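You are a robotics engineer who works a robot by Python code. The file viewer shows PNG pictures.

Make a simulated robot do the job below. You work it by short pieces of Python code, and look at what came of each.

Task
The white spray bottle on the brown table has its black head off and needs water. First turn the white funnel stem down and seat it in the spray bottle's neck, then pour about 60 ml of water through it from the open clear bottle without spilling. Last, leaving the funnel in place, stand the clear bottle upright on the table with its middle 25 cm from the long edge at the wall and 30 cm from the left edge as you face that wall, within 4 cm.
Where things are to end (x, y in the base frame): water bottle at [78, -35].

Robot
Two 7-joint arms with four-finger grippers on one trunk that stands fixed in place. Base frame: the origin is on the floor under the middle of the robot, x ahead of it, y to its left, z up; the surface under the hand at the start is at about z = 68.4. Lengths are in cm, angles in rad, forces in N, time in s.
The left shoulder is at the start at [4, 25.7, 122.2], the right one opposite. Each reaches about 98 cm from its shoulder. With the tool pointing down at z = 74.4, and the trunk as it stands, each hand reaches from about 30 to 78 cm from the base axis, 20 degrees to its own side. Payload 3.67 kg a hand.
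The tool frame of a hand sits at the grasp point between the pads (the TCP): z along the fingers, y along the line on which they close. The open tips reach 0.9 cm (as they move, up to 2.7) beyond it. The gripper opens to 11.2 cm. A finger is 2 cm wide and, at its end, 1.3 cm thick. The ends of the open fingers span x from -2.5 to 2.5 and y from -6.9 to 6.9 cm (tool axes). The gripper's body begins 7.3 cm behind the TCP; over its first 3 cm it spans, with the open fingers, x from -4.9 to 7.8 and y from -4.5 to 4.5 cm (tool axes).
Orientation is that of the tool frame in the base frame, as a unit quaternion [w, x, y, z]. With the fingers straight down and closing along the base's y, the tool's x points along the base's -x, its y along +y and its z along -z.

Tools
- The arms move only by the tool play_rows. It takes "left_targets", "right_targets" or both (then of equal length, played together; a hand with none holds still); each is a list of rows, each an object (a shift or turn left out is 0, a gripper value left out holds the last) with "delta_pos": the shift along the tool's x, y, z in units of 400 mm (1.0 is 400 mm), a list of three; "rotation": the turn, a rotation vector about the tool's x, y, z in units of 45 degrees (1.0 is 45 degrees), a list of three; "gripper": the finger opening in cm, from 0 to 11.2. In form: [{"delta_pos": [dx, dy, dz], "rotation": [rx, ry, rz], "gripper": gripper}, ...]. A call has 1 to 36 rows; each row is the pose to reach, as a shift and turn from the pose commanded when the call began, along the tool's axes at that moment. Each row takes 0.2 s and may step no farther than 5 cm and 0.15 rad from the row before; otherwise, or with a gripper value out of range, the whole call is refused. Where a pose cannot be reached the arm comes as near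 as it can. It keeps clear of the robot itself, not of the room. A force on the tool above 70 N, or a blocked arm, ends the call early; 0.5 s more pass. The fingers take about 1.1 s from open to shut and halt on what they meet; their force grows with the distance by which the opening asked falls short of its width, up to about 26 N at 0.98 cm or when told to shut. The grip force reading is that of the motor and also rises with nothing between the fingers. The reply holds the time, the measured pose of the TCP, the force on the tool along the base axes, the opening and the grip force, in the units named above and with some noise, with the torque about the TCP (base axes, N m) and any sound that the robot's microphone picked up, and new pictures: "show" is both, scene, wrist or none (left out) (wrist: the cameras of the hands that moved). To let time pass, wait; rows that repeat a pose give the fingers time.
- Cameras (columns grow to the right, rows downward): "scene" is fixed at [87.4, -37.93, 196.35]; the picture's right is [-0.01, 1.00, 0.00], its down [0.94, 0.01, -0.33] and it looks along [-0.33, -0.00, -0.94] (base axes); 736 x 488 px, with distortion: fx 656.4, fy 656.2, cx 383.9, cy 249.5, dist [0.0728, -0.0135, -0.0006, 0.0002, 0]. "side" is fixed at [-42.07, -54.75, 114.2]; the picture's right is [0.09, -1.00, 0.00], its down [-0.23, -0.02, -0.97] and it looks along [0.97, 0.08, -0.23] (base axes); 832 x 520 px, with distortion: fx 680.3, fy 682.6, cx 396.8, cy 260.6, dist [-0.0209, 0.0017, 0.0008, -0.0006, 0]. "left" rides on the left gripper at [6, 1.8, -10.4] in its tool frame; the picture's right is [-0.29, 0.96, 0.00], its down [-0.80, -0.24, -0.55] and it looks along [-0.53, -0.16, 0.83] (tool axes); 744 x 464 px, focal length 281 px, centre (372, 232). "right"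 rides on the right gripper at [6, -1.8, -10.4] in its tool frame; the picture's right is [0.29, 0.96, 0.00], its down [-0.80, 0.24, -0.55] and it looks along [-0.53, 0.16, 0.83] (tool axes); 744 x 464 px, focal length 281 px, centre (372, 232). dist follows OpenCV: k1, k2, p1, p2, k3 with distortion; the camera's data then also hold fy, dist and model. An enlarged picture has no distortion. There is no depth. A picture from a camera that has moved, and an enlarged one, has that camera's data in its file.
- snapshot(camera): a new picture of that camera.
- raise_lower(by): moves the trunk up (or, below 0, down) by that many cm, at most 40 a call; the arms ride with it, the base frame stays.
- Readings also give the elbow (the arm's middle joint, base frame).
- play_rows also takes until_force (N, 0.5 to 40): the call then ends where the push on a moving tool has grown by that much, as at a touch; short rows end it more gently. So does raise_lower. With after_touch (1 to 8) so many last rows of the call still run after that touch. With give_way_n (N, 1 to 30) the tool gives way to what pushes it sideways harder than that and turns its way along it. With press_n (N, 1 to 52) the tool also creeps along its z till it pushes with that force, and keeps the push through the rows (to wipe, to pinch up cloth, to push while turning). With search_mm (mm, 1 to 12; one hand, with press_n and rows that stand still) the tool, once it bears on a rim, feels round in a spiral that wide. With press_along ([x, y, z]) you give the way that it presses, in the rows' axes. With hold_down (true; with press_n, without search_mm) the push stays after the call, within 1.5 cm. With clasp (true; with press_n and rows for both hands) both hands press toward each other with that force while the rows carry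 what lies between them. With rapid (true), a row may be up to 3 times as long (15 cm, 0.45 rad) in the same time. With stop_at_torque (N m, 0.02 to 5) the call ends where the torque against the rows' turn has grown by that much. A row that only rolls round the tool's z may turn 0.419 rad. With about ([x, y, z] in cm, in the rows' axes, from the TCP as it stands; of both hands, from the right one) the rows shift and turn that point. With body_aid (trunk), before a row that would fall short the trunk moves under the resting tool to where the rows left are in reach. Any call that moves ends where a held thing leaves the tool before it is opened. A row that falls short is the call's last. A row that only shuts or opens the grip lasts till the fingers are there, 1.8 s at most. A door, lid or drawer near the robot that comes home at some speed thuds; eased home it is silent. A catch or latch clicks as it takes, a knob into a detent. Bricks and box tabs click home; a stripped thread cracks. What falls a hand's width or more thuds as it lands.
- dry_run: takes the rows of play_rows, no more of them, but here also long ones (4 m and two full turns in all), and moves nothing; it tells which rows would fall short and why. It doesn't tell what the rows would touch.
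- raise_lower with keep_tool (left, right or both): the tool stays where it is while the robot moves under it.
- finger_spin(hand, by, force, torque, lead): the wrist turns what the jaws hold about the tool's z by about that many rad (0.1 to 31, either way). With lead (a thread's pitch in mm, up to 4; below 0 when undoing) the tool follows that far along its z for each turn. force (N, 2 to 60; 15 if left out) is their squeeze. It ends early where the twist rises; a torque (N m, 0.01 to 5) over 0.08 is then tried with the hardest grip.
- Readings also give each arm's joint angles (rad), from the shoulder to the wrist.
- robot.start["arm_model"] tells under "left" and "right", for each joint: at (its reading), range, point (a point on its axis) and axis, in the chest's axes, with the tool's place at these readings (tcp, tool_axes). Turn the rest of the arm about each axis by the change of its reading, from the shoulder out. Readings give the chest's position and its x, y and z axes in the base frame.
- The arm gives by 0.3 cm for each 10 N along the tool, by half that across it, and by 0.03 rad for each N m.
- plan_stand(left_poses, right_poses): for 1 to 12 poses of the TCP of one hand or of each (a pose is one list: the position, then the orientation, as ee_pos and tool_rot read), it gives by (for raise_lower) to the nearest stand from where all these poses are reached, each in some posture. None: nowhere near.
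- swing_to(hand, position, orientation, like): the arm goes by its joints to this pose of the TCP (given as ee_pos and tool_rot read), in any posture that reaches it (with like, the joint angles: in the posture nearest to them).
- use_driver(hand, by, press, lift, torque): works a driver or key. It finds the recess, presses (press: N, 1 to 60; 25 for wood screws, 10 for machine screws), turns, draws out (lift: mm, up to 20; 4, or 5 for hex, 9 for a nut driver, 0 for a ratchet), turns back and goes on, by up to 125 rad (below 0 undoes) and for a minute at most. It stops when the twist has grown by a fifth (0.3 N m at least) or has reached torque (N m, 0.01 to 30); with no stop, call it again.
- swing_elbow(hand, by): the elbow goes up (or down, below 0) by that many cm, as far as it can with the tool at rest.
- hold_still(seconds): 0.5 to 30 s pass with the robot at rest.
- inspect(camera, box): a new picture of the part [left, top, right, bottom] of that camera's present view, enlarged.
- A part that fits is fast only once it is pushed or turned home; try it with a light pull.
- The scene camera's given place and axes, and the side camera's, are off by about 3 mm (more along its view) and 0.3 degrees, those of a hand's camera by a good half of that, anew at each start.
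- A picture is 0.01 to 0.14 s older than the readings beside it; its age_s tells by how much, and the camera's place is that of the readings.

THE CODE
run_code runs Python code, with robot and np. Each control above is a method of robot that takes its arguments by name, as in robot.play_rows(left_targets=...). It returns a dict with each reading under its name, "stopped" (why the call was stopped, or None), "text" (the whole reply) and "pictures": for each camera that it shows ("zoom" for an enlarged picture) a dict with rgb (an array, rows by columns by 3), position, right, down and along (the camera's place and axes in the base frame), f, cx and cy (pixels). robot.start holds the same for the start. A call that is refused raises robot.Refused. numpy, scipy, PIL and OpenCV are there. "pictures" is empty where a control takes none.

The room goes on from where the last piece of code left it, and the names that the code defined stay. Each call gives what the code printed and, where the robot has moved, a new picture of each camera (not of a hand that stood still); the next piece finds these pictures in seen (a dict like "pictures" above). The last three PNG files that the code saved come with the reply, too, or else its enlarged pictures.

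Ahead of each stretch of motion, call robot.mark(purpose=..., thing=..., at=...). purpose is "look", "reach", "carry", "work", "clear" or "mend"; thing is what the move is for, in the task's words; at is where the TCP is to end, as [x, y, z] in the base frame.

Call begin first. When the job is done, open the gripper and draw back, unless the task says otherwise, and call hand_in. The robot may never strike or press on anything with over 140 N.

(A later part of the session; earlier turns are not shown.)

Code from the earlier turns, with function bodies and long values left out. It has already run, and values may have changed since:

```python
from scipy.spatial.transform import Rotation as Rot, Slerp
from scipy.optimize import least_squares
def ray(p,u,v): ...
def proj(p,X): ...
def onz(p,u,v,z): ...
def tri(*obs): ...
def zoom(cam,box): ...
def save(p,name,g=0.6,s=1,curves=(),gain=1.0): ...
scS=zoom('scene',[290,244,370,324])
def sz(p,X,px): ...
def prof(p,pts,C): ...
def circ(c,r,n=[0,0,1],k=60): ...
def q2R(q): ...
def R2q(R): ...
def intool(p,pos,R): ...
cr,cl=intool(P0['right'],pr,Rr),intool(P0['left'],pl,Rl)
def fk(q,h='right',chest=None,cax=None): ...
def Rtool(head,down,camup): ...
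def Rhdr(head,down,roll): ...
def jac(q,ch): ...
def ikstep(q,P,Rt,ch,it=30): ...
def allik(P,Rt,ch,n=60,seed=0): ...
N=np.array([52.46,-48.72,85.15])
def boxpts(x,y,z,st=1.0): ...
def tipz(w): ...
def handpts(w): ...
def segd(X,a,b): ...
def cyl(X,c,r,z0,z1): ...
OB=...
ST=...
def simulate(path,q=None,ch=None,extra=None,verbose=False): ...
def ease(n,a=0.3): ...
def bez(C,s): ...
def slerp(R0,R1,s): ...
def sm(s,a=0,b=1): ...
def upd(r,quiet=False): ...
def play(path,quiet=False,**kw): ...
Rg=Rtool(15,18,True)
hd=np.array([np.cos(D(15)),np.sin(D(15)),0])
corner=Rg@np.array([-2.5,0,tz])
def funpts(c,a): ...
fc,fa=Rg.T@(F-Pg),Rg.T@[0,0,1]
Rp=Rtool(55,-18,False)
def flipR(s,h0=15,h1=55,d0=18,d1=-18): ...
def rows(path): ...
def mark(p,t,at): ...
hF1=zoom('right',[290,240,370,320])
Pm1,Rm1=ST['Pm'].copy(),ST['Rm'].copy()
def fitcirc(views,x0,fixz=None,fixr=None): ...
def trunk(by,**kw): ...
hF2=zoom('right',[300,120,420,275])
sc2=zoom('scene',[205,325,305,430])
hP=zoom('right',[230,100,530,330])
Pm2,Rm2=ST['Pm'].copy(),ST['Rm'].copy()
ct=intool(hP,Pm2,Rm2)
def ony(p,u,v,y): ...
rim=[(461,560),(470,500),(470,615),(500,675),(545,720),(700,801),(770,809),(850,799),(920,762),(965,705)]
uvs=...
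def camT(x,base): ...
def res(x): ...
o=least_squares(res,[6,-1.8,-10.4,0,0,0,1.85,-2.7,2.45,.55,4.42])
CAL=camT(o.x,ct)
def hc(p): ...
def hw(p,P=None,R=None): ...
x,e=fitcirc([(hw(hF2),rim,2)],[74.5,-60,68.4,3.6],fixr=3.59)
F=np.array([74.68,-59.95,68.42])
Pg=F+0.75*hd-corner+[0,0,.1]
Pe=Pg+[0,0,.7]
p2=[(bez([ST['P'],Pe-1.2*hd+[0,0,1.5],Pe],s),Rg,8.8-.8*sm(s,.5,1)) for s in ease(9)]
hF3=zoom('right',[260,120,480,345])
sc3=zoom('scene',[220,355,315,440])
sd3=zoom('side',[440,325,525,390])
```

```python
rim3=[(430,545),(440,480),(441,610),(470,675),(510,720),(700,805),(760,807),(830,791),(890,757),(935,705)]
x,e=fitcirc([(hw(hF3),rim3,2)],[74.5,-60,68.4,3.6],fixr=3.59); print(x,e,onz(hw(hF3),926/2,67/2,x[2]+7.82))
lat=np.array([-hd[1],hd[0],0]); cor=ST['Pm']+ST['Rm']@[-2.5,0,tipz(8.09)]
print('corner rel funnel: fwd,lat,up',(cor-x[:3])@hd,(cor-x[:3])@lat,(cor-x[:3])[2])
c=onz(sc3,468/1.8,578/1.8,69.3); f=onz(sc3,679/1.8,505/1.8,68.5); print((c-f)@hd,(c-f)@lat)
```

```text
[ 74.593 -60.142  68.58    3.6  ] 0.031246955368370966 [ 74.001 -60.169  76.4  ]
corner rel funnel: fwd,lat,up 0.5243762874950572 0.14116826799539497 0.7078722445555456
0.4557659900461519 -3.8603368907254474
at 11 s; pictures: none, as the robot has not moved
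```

```python
Ps=ST['P'].copy()
dz=[.15,.32,.48,.6,.69,.77,.84,.9,.96,1.02,1.08,1.14,1.2]
p=[(Ps+min(1,(i+1)/3)*(0.1*hd-0.15*lat)-[0,0,d],Rg,8.0) for i,d in enumerate(dz)]
r=play(p,until_force=3); print(r['text'])
hF4=zoom('right',[260,120,480,345]); save(hF4,'a.png',gain=1.3,s=2); print(hF4['position']-hF3['position'])
```

```text
STOP stopped in row 11 (right hand): the force on the tool changed by as much as was asked; the commanded pose now lies on the row's line, as far along as the tool got
{'stopped': "stopped in row 11 (right hand): the force on the tool changed by as much as was asked; the commanded pose now lies on the row's line, as far along as the tool got", 't': 13.5, 'right_ee_pos': [74.0, -60.2, 71.44], 'right_tool_rot': [-0.078, 0.802, 0.107, 0.582], 'right_wrist_force': [-0.6, 1.4, 1.3], 'right_torque': [-0.02, -0.04, -0.01], 'right_gripper_width': 8.0, 'right_gripper_force': 0.0, 'right_joint angles': [0.73, 1.065, -1.035, 0.934, -0.049, 0.447, -1.864], 'right_elbow': [18.07, -55.01, 94.59], "right joints allow a turn about the tool's z of": [5.411, -1.396], 'trunk travel left (down, up)': [-20.3, 31.1], 'chest position': [0.52, -0.22, 108.24], 'stopped in row 11 (right hand)': "the force on the tool changed by as much as was asked; the commanded pose now lies on the row's line, as far along as the tool got"}
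meas-cmd [0. 0. 0.] [0. 0. 0.]
t: 13.5
left_ee_pos: [50.73, -2.6, 102.8]
left_tool_rot: [-0.002, -0.001, 1.0, 0.002]
left_wrist_force: [1.0, 0.0, 1.0]
left_torque: [-0.01, -0.03, 0.01]
left_gripper_width: 11.2
left_gripper_force: 0.1
left_joint angles: [1.663, 0.319, -1.276, 1.62, 1.679, -1.888, 1.333]
left_elbow: [38.05, 33.88, 112.47]
right_ee_pos: [74.0, -60.2, 71.44]
right_tool_rot: [-0.078, 0.802, 0.107, 0.582]
right_wrist_force: [-0.6, 1.4, 1.3]
right_torque: [-0.02, -0.04, -0.01]
right_gripper_width: 8.0
right_gripper_force: 0.0
right_joint angles: [0.73, 1.065, -1.035, 0.934, -0.049, 0.447, -1.864]
right_elbow: [18.07, -55.01, 94.59]
right joints allow a turn about the tool's z of: [5.411, -1.396]
trunk travel left (down, up): [-20.3, 31.1]
chest position: [0.52, -0.22, 108.24]
chest axes: [[1.0, 0.0001, -0.0045], [-0.0001, 1.0, 0.0021], [0.0045, -0.0021, 1.0]]
stopped in row 11 (right hand): the force on the tool changed by as much as was asked; the commanded pose now lies on the row's line, as far along as the tool got
[ 0.21 -0.27 -0.9 ]
at 14 s; pictures: scene, right, side, a.png
```

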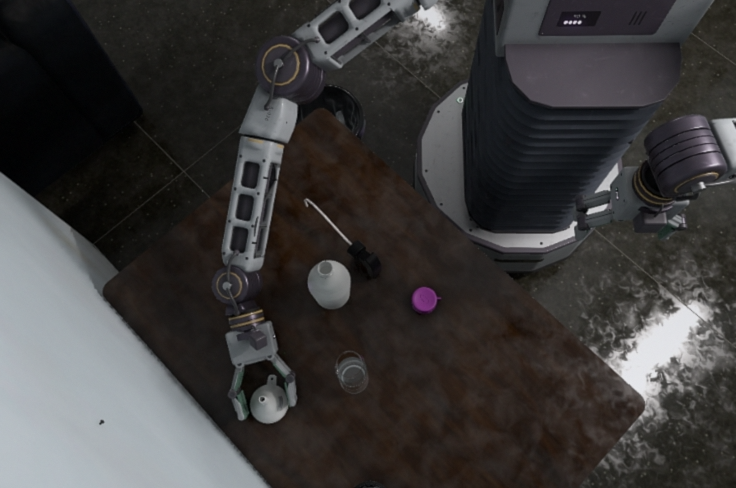

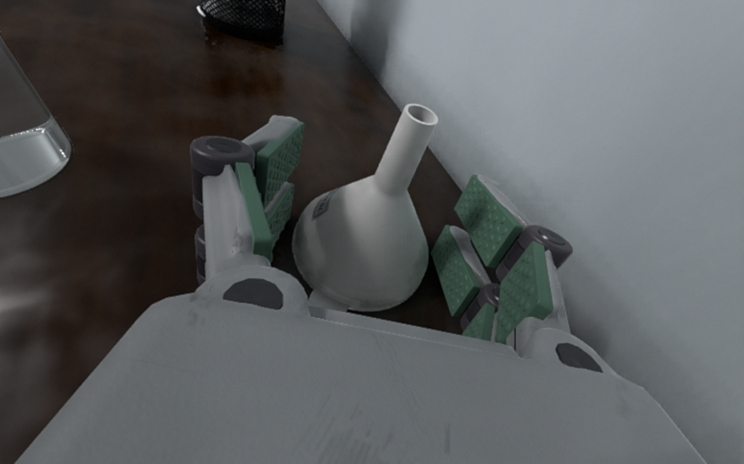

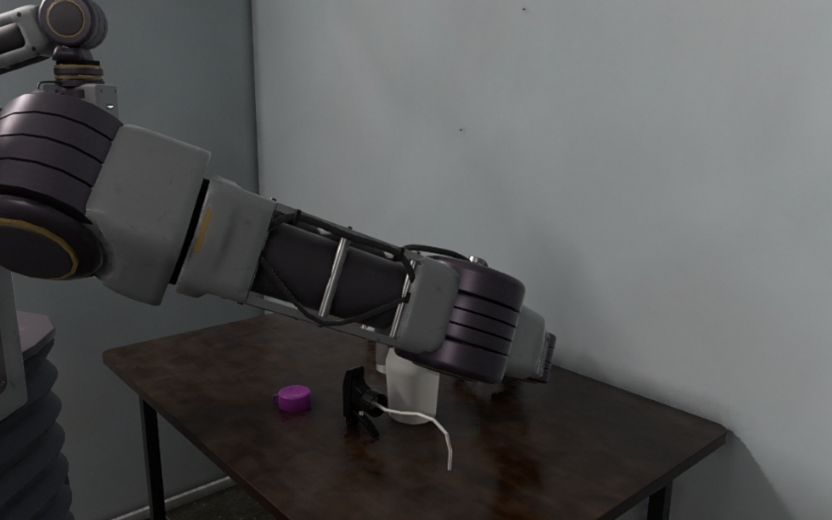

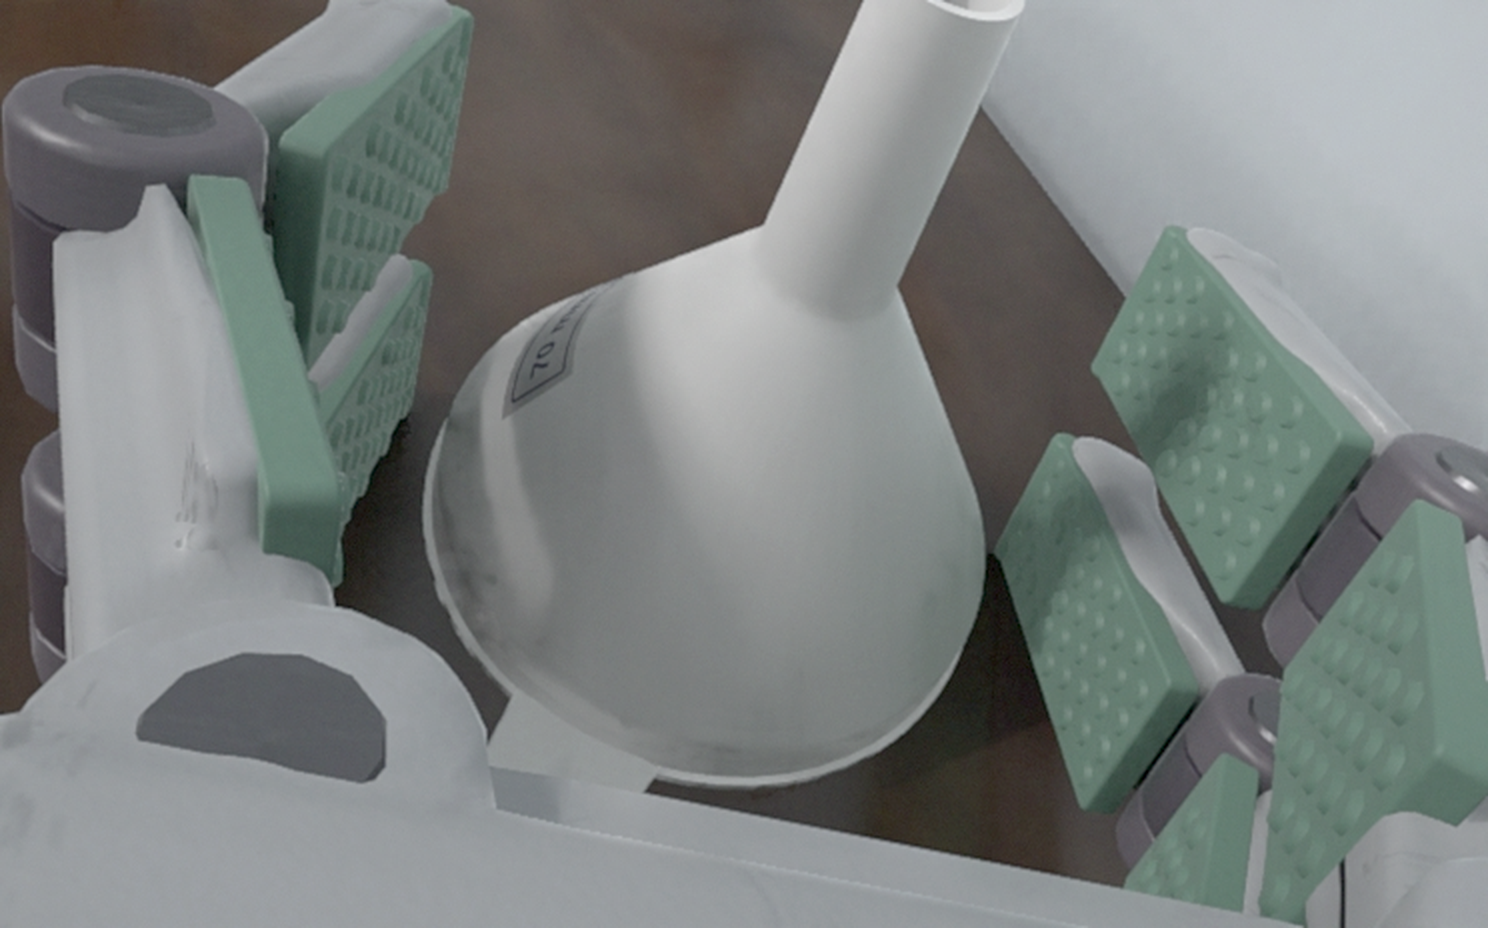

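```python
ST['P']=np.array([74.08,-60.25,71.42]); ST['R']=Rg.copy()
Ps=ST['P'].copy()
p=[(Ps+[0,0,.14],Rg,w) for w in (7.6,7.2,6.6,6.6)]
r=play(p)
hF5=zoom('right',[260,95,480,330]); save(hF5,'a.png',gain=1.3,s=2)
sc5=zoom('scene',[220,355,315,440]); save(sc5,'b.png',gain=1.3,s=1.8)
```

```text
{'stopped': None, 't': 14.5, 'right_ee_pos': [74.05, -60.18, 71.64], 'right_tool_rot': [-0.079, 0.802, 0.107, 0.582], 'right_wrist_force': [-0.3, -0.6, -0.1], 'right_mean force': [0.09, 0.25, -0.13], 'right_torque': [-0.02, -0.02, 0.02], 'right_gripper_width': 6.72, 'right_gripper_force': 2.9, 'right_joint angles': [0.733, 1.07, -1.038, 0.941, -0.054, 0.443, -1.854], 'right_elbow': [18.11, -55.08, 95.12], "right joints allow a turn about the tool's z of": [5.411, -1.396], 'trunk travel left (down, up)': [-20.3, 31.1], 'chest position': [0.54, -0.24, 108.24]}
meas-cmd [-0.03  0.07  0.08] [0.002 0.001 0.005]
at 15 s; pictures: scene, right, side, a.png, b.png
```

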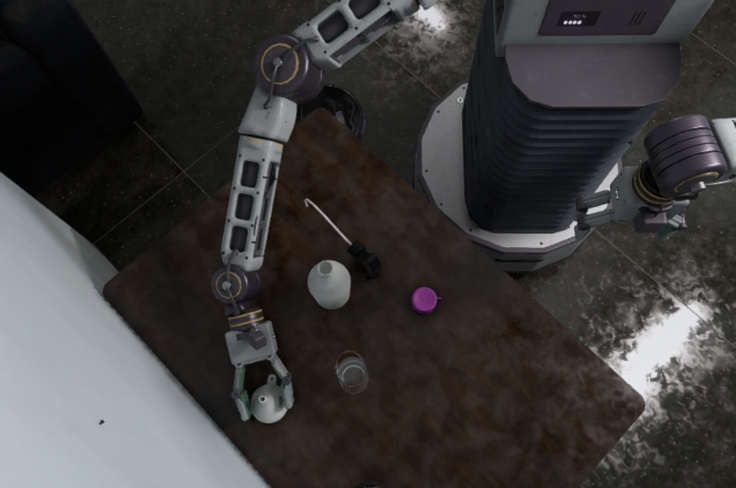

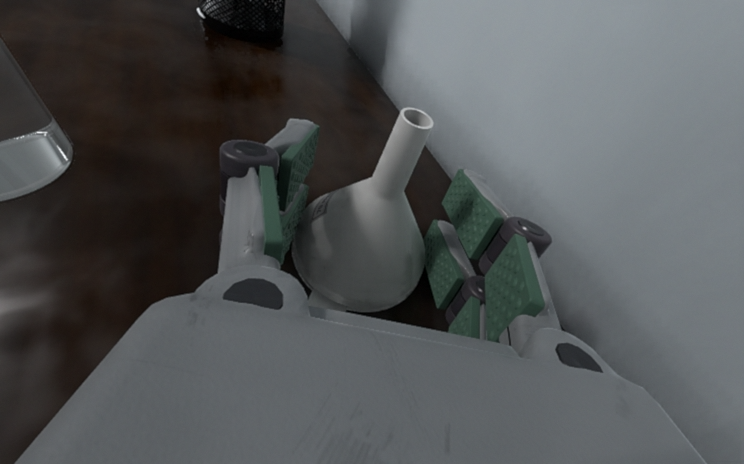

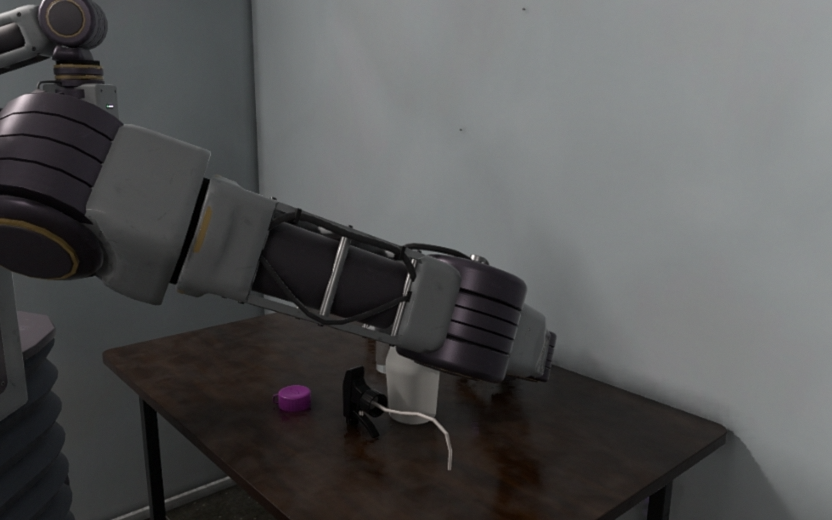

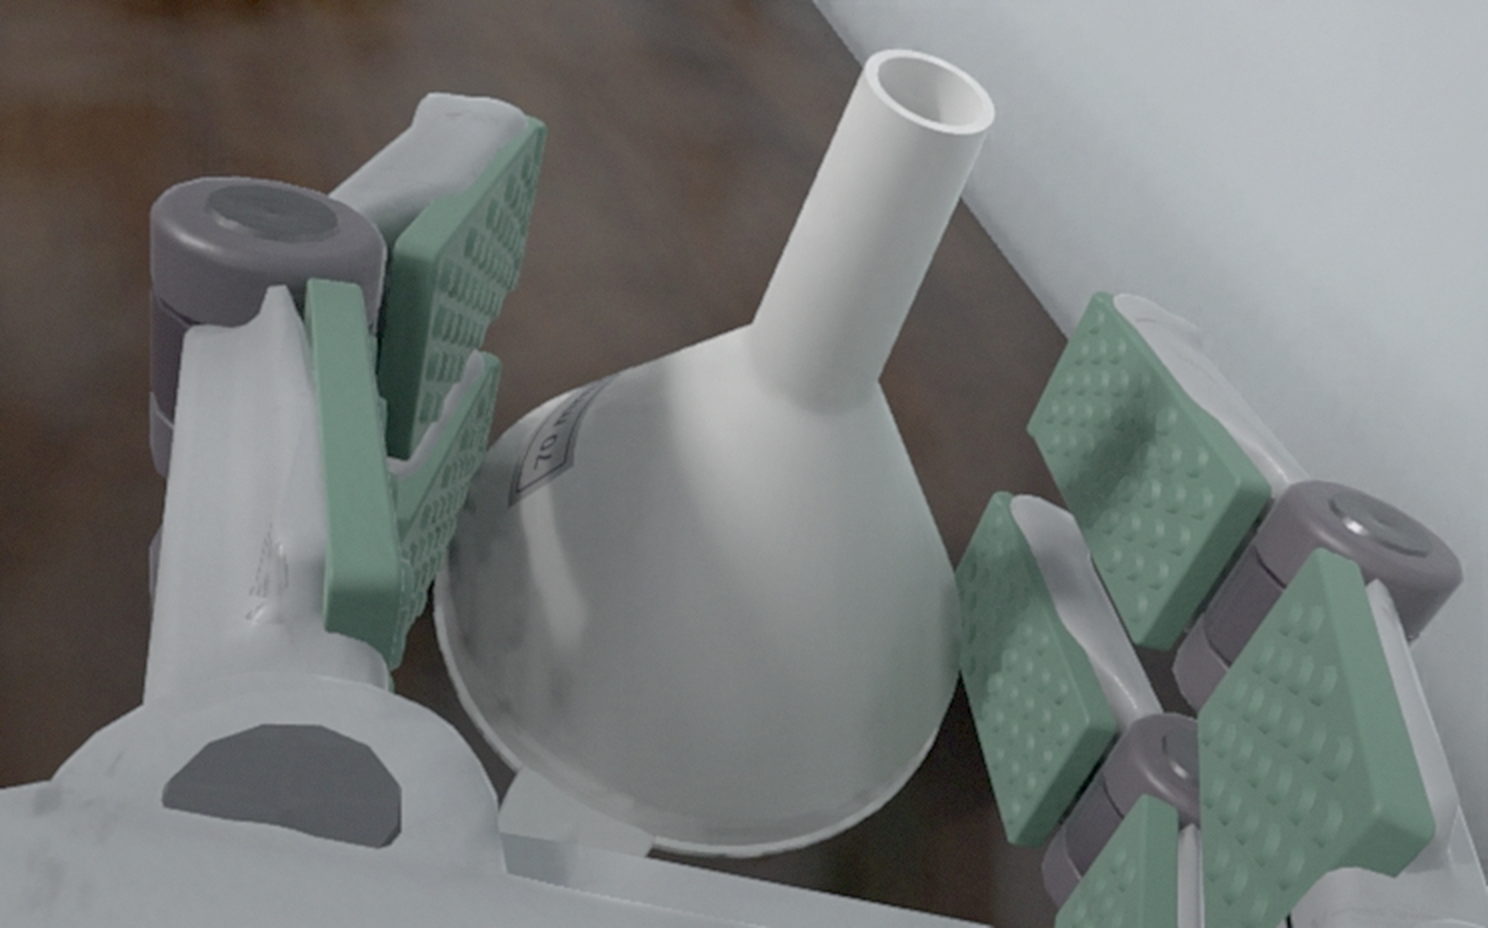

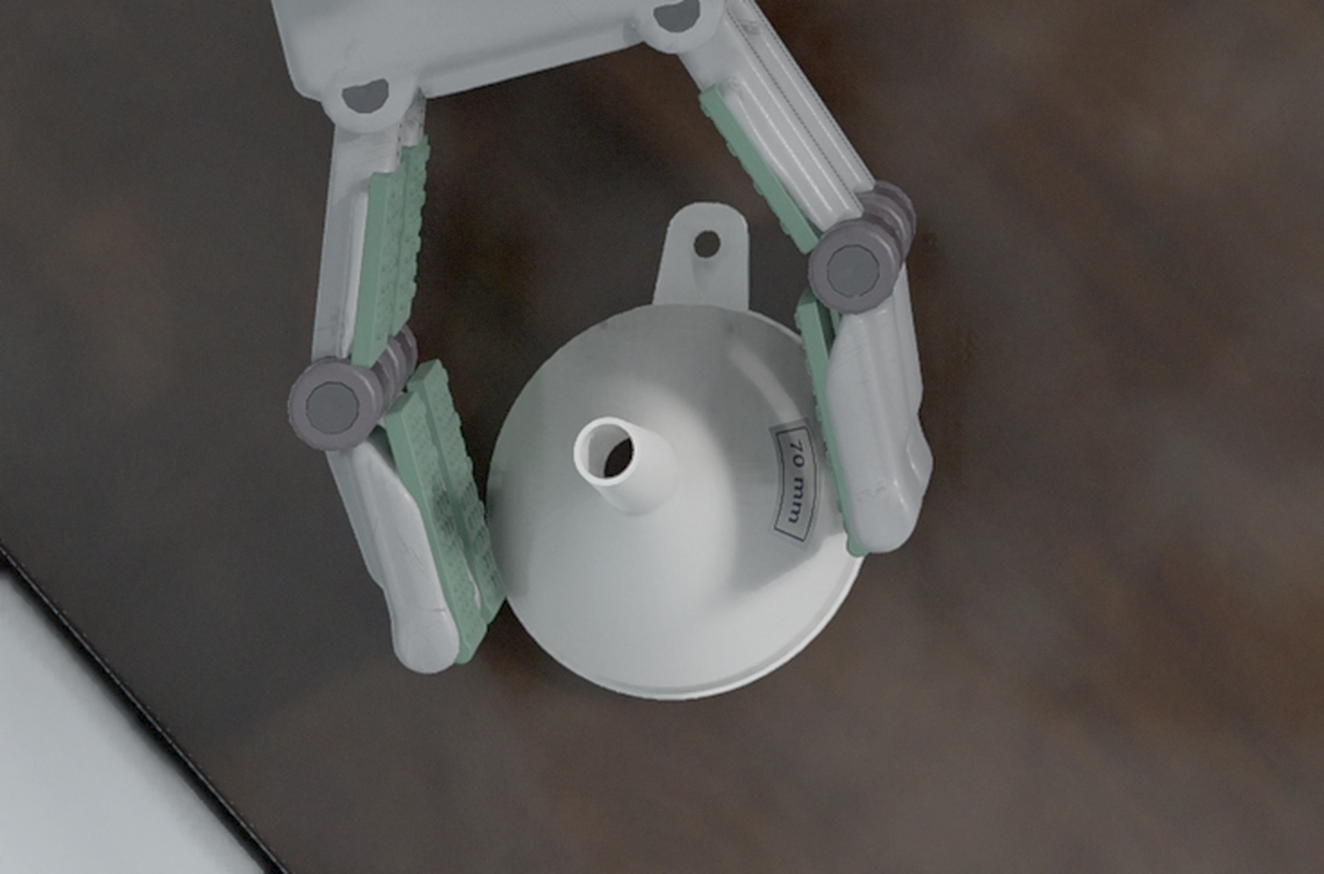

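```python
Ps=ST['P'].copy(); Pgrip=Ps.copy()
mark('carry','white funnel',[52.1,-49.2,86.1])
p=[(Ps+[0,0,d],Rg,6.3) for d in (0,0.03,.15,.4,.75,1.1,1.4)]
r=play(p)
hF6=zoom('right',[260,95,480,330]); save(hF6,'a.png',gain=1.3,s=2)
sc6=zoom('scene',[220,355,315,440]); save(sc6,'b.png',gain=1.3,s=1.8)
```

```text
{'stopped': None, 't': 16.5, 'right_ee_pos': [74.01, -60.25, 72.93], 'right_tool_rot': [-0.078, 0.802, 0.105, 0.582], 'right_wrist_force': [0.4, 0.2, 0.5], 'right_torque': [-0.04, -0.02, -0.03], 'right_gripper_width': 6.66, 'right_gripper_force': 7.5, 'right_joint angles': [0.747, 1.1, -1.052, 0.979, -0.066, 0.428, -1.82], 'right_elbow': [17.36, -55.94, 95.7], "right joints allow a turn about the tool's z of": [5.411, -1.571], 'trunk travel left (down, up)': [-20.3, 31.1], 'chest position': [0.54, -0.25, 108.24]}
meas-cmd [-0.07  0.   -0.03] [0.003 0.001 0.001]
at 16 s; pictures: scene, right, side, a.png, b.png
```

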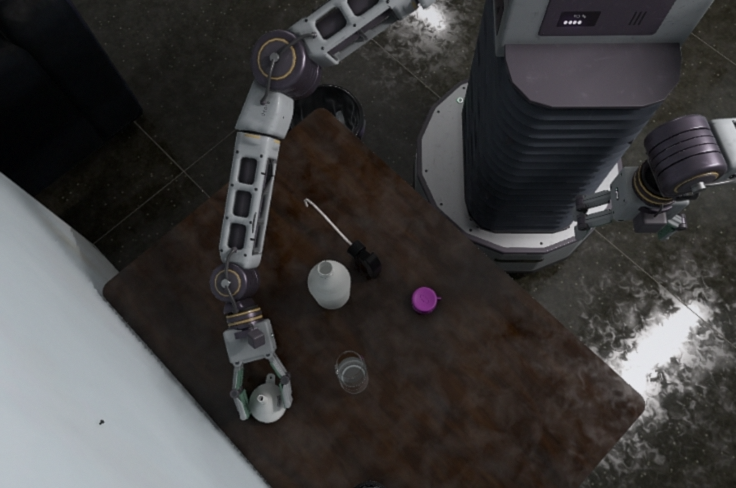

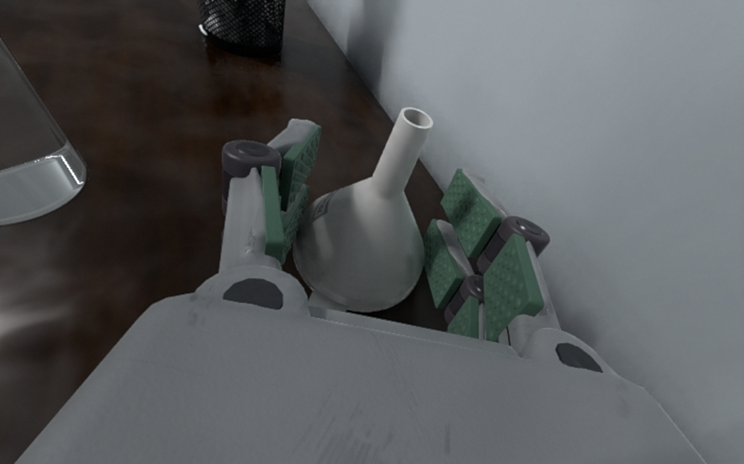

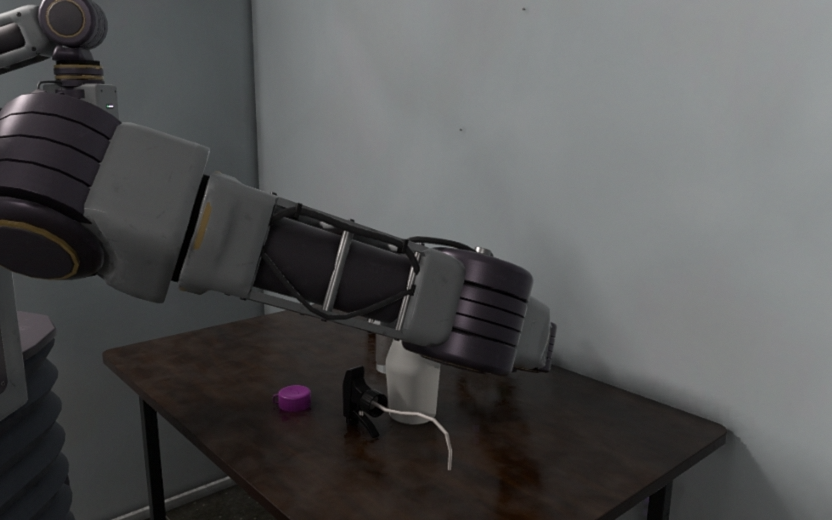

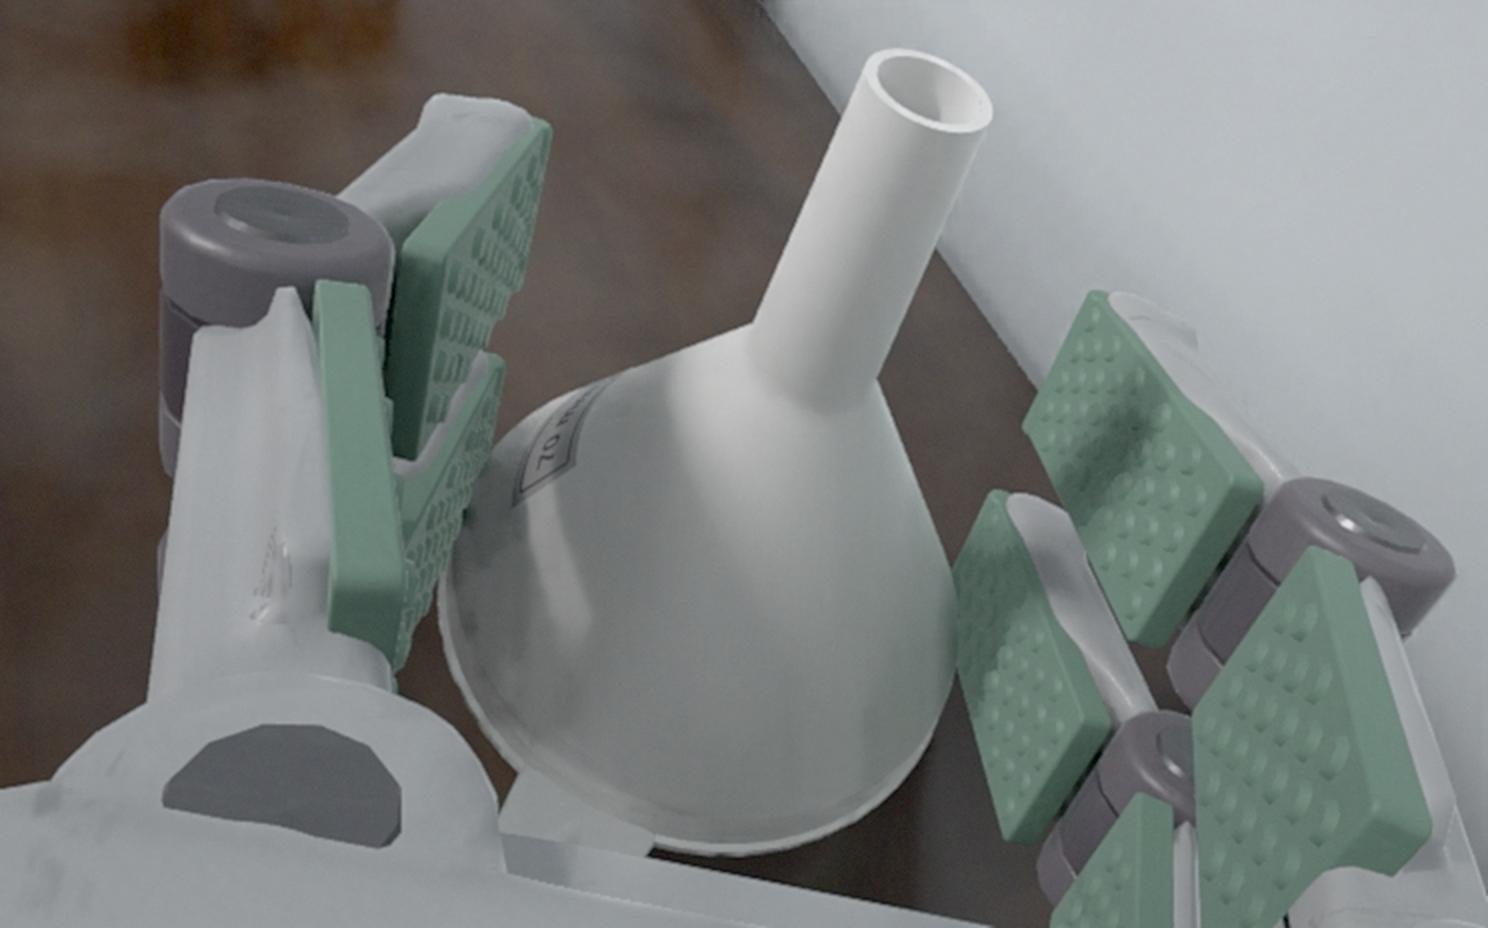

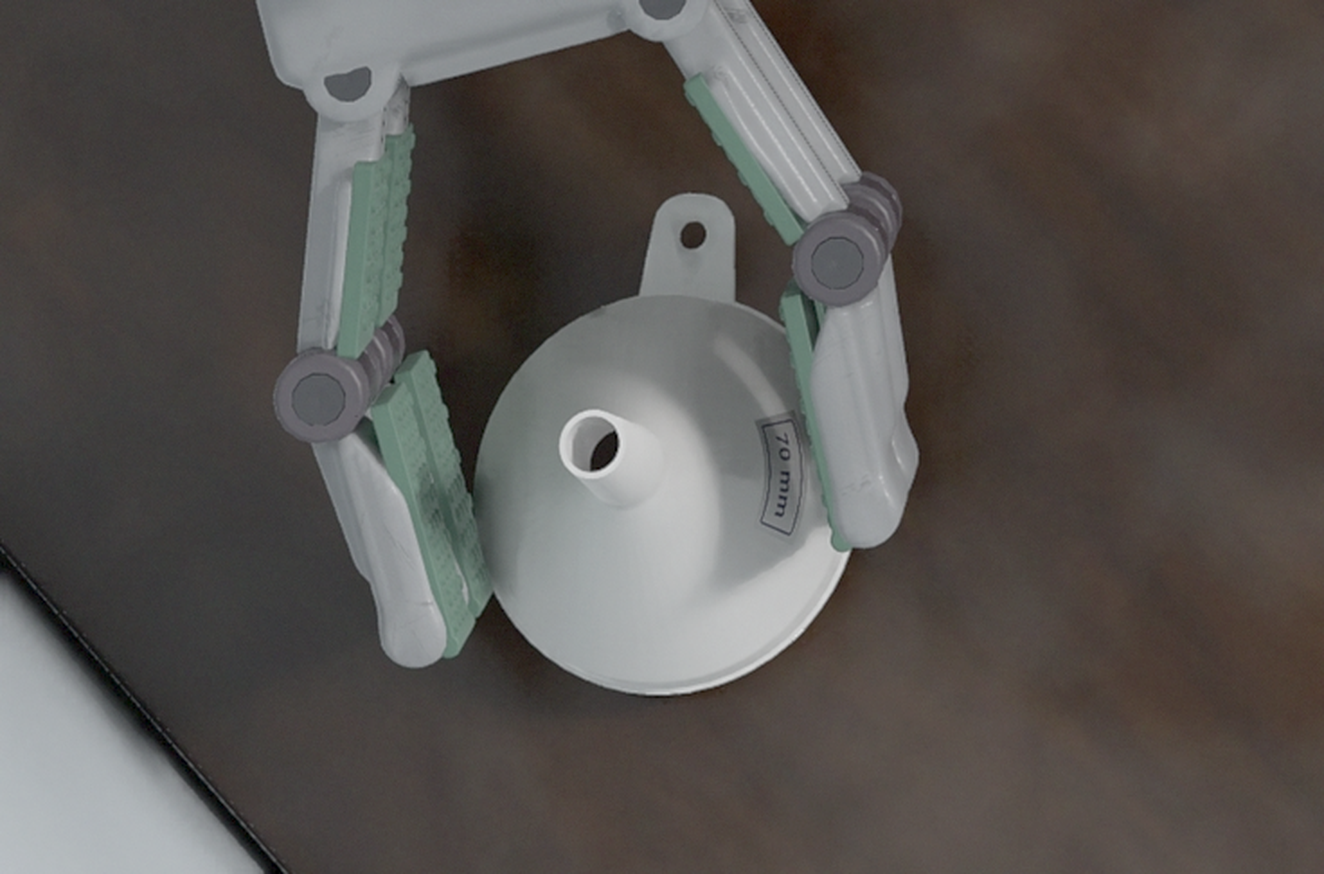

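```python
fc=Rg.T@(np.array([74.68,-60.09,68.4])-Pgrip); fc[1]=0; print(fc,fa)
Pabove=N+[0.2,0,1.5]-Rp@(fc+7.8*fa)
Ps=ST['P'].copy()
def resample(fn,dpos=2.2,drot=.125,a=.2,nmax=36):
    S=np.linspace(0,1,401);Q=[fn(s) for s in S]
    d=[0]+[np.hypot(np.linalg.norm(b[0]-a_[0])/dpos,Rot.from_matrix(a_[1].T@b[1]).magnitude()/drot) for a_,b in zip(Q[:-1],Q[1:])]
    c=np.cumsum(d);n=min(nmax,int(np.ceil(c[-1]/(1-a))))
    return [fn(s) for s in np.interp(ease(n,a)*c[-1],c,S)]
fn=lambda s:(bez([Ps,Ps+[-1,0,13],[62,-57,96.5],Pabove+[0,0,3.5],Pabove],s),flipR(s),6.3)
p3=resample(fn,2.6,.135); print(len(p3))
ob_f=OB.pop('funnel')
simulate(p3,extra=funpts(fc,fa))
t=robot.dry_run(right_targets=rows(p3))['text']; print(t)
if t.startswith('every row'):
    r=play(p3)
    hF7=zoom('right',[280,0,560,230]); save(hF7,'a.png',gain=1.3,s=2)
    sc7=zoom('scene',[275,215,370,315]); save(sc7,'b.png',gain=1.3,s=1.8)
    lf7=zoom('left',[0,200,110,300]); save(lf7,'c.png',gain=1.3,s=1.5)
```

```text
[-2.813  0.     1.567] [ 0.951  0.    -0.309]
36
{'table': (1.64, 0), 'wall': (3.56, 0), 'spray': (1.5, 35), 'water': (5.75, 11), 'holder': (17.55, 0), 'head': (8.67, 0)} q [ 0.743  1.559 -1.324  1.497  0.609  1.331  0.833] elbow [  7.064 -60.799 106.239]
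every row is in reach
{'stopped': None, 't': 23.9, 'right_ee_pos': [52.27, -49.22, 91.28], 'right_tool_rot': [0.718, -0.273, 0.52, 0.374], 'right_wrist_force': [-0.4, 0.3, -0.3], 'right_torque': [-0.01, 0.0, 0.01], 'right_gripper_width': 6.66, 'right_gripper_force': 7.7, 'right_joint angles': [0.634, 1.573, -1.213, 1.515, 0.611, 1.332, 0.827], 'right_elbow': [6.76, -60.72, 106.4], "right joints allow a turn about the tool's z of": [2.094, -3.84], 'trunk travel left (down, up)': [-20.3, 31.1], 'chest position': [0.4, -0.25, 108.3]}
meas-cmd [-0.034  0.009 -0.01 ] [-0.001 -0.003  0.003]
at 24 s; pictures: scene, right, side, a.png, b.png, c.png
```

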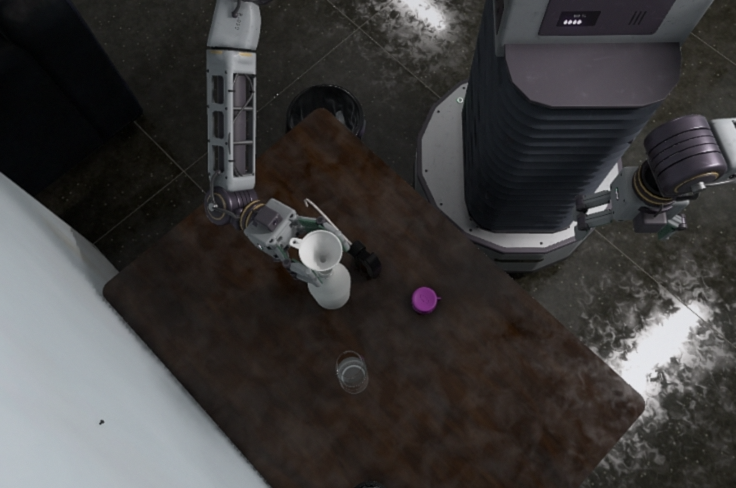

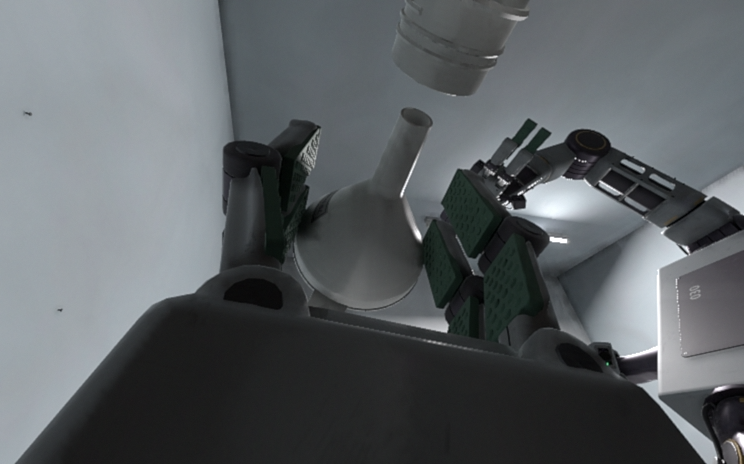

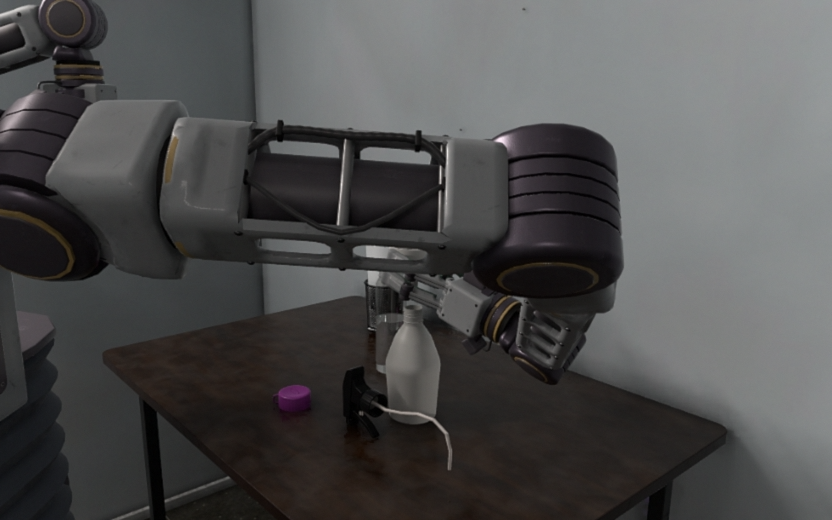

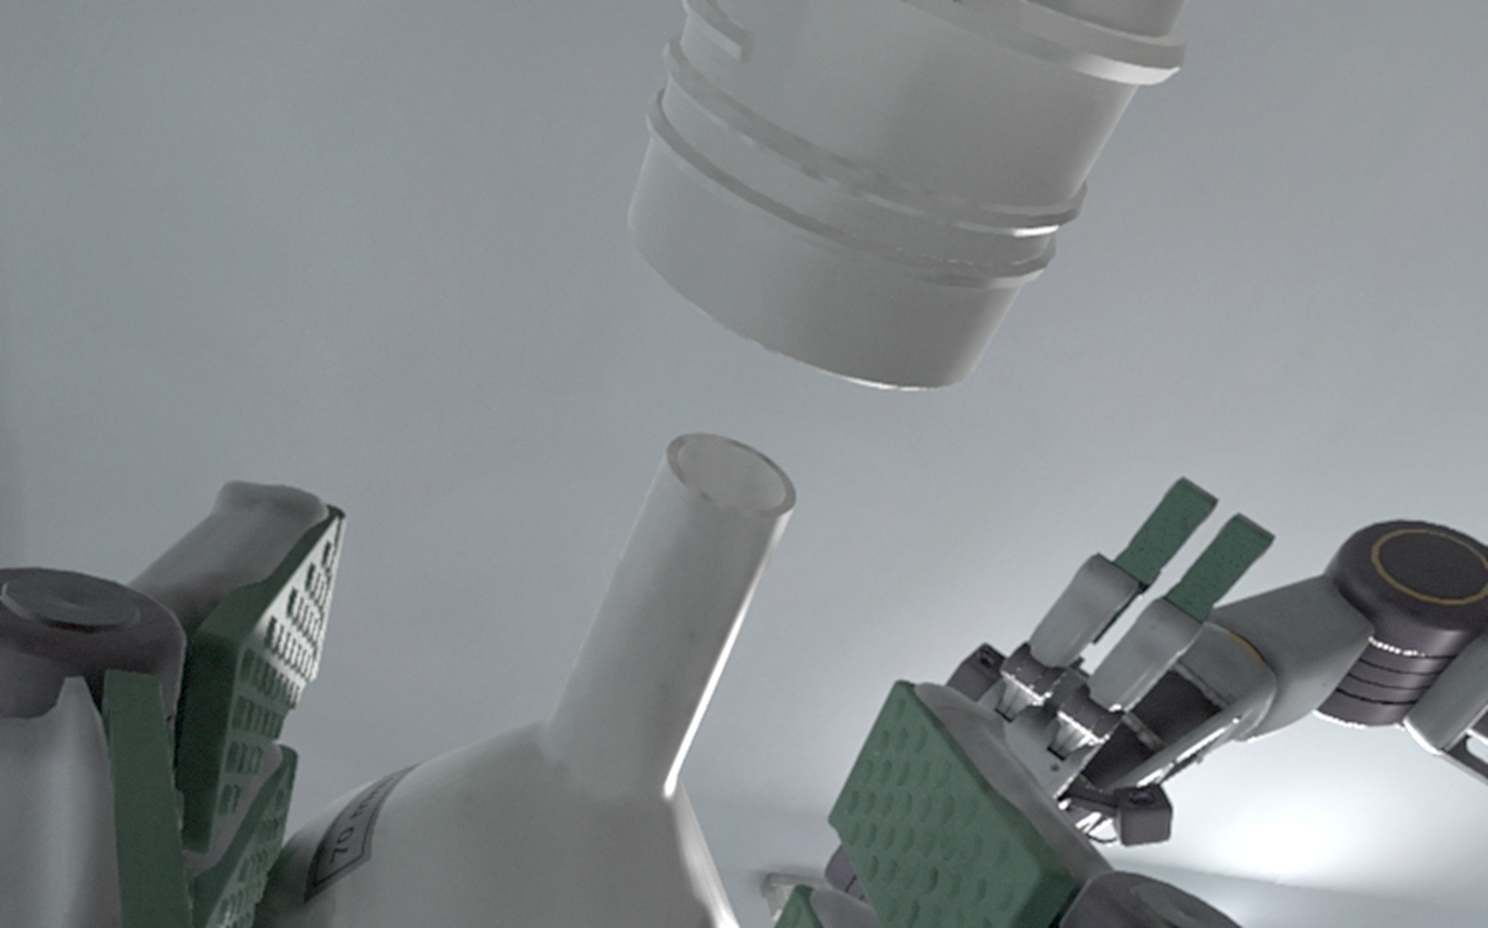

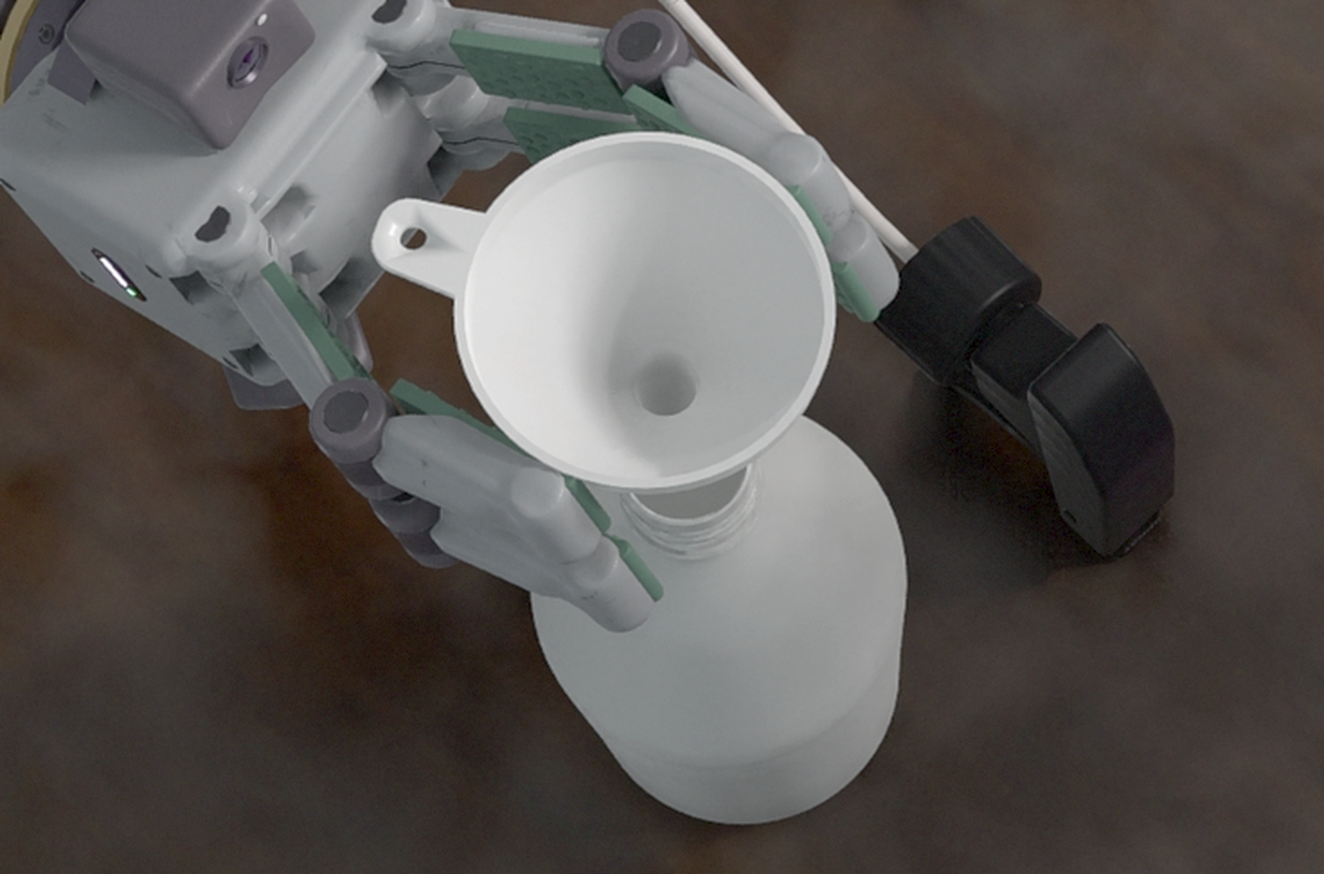

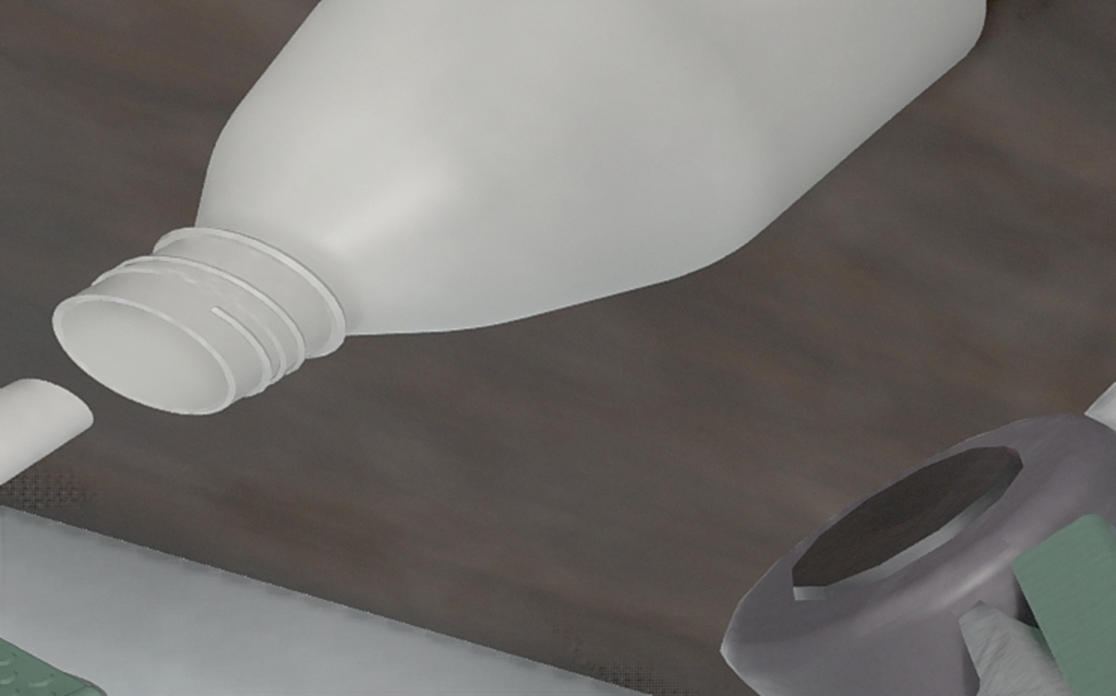

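```python
rc=ST['Pm']+ST['Rm']@fc; tp=ST['Pm']+ST['Rm']@(fc+7.8*fa); print(rc,tp)
n_sc=onz(scS,339,144,85.15); print('scene rim-neck',onz(sc7,645/1.8,311/1.8,rc[2])-n_sc,'throat',onz(sc7,666/1.8,385/1.8,rc[2]-4.7)-n_sc)
h=hw(hF7)
x,e=fitcirc([(h,[(628,222),(650,266),(700,308),(770,349),(850,378),(910,390),(960,382)],2)],[52.6,-48.7,85.1,1.31],fixr=1.31); print('neck by hand',x,e)
x2,e=fitcirc([(h,[(666,455),(680,436),(705,432),(750,445),(785,472),(796,497),(780,518),(740,514),(700,498),(673,473)],2)],[52.6,-48.7,86.6,.585],fixr=.585); print('tip by hand',x2,e,x2[:3]-x[:3])
n_l=onz(lf7,144/1.5,355/1.5,85.15); print('left',n_l,prof(lf7,[(22/1.5,380/1.5),(92/1.5,423/1.5),(0,387/1.5),(0,484/1.5),(62/1.5,301/1.5),(228/1.5,408/1.5)],n_l))
sd7=zoom('side',[380,265,460,330]); save(sd7,'a.png',gain=1.4,s=1.5)
```

```text
[ 52.614 -48.709  94.441] [ 52.64  -48.713  86.641]
scene rim-neck [-0.014  0.011  9.291] throat [-0.108 -0.011  4.591]
neck by hand [ 52.652 -48.947  85.277   1.31 ] 0.01228815446490139
tip by hand [ 52.691 -48.696  86.839   0.585] 0.02317601304615091 [0.039 0.251 1.562]
left [ 52.657 -48.897  85.15 ] [(-0.6, 18.21), (0.49, 18.18), (-0.67, 18.49), (0.57, 19.71), (-1.34, 16.84), (1.4, 16.77)]
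at 24 s; pictures: a.png
```

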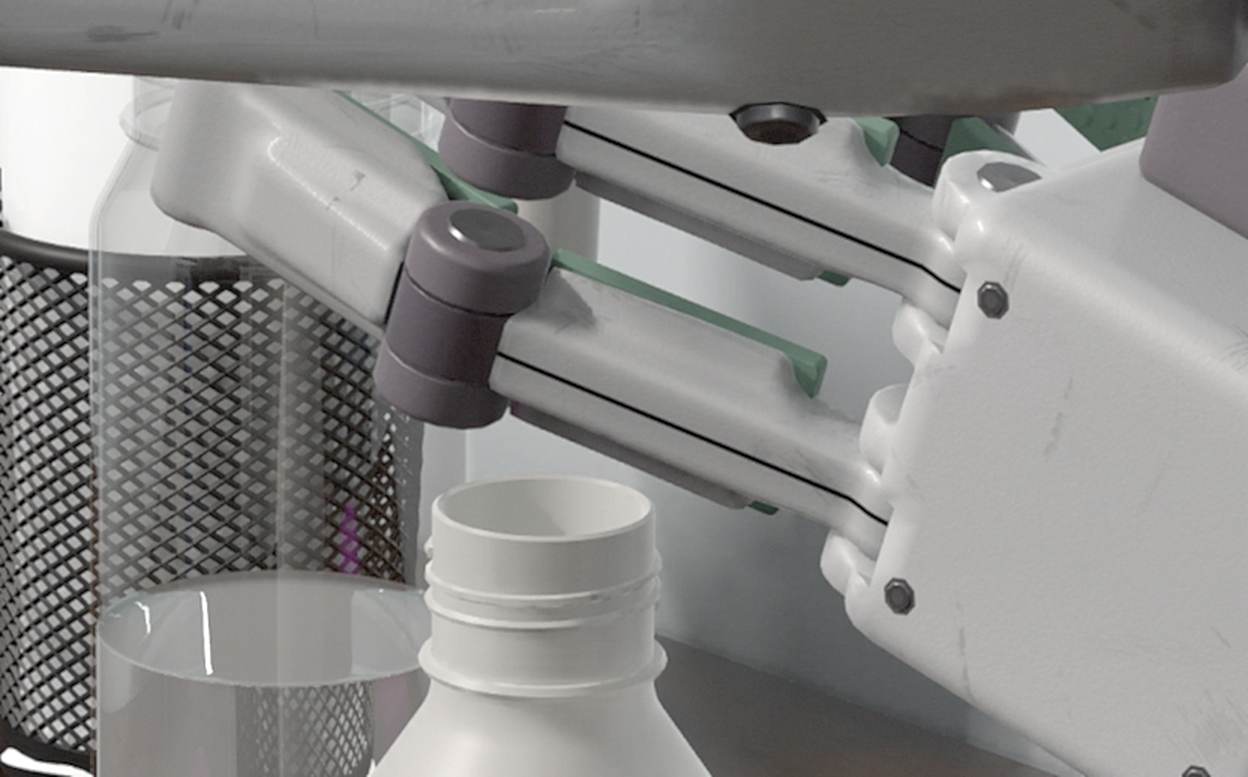

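```python
Ps=ST['P'].copy()
dz=[.25,.7,1.2,1.7,2.2,2.7,3.2,3.7,4.15,4.5,4.75,4.92,5.04,5.13,5.21,5.28,5.35,5.42,5.49]
p=[(Ps+min(1,(i+1)/2)*np.array([0.02,-.07,0])-[0,0,d],Rp,6.3) for i,d in enumerate(dz)]
r=play(p,until_force=2)
hF8=zoom('right',[260,60,520,330]); save(hF8,'a.png',gain=1.5,s=2)
sc8=zoom('scene',[275,215,370,315]); save(sc8,'b.png',gain=1.2,s=1.8)
sd8=zoom('side',[380,265,460,330]); save(sd8,'c.png',gain=1.4,s=1.5)
```

```text
STOP stopped in row 17 (right hand): the force on the tool changed by as much as was asked; the commanded pose now lies on the row's line, as far along as the tool got
{'stopped': "stopped in row 17 (right hand): the force on the tool changed by as much as was asked; the commanded pose now lies on the row's line, as far along as the tool got", 't': 27.9, 'right_ee_pos': [52.2, -49.38, 86.19], 'right_tool_rot': [0.717, -0.273, 0.52, 0.374], 'right_wrist_force': [0.2, 0.4, -0.1], 'right_torque': [-0.04, 0.02, 0.0], 'right_gripper_width': 6.66, 'right_gripper_force': 7.4, 'right_joint angles': [0.588, 1.48, -1.234, 1.415, 0.595, 1.381, 0.777], 'right_elbow': [8.12, -60.49, 103.67], "right joints allow a turn about the tool's z of": [2.094, -3.84], 'trunk travel left (down, up)': [-20.3, 31.1], 'chest position': [0.4, -0.24, 108.3], 'stopped in row 17 (right hand)': "the force on the tool changed by as much as was asked; the commanded pose now lies on the row's line, as far along as the tool got"}
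meas-cmd [0. 0. 0.] [0. 0. 0.]
at 28 s; pictures: scene, right, side, a.png, b.png, c.png
```

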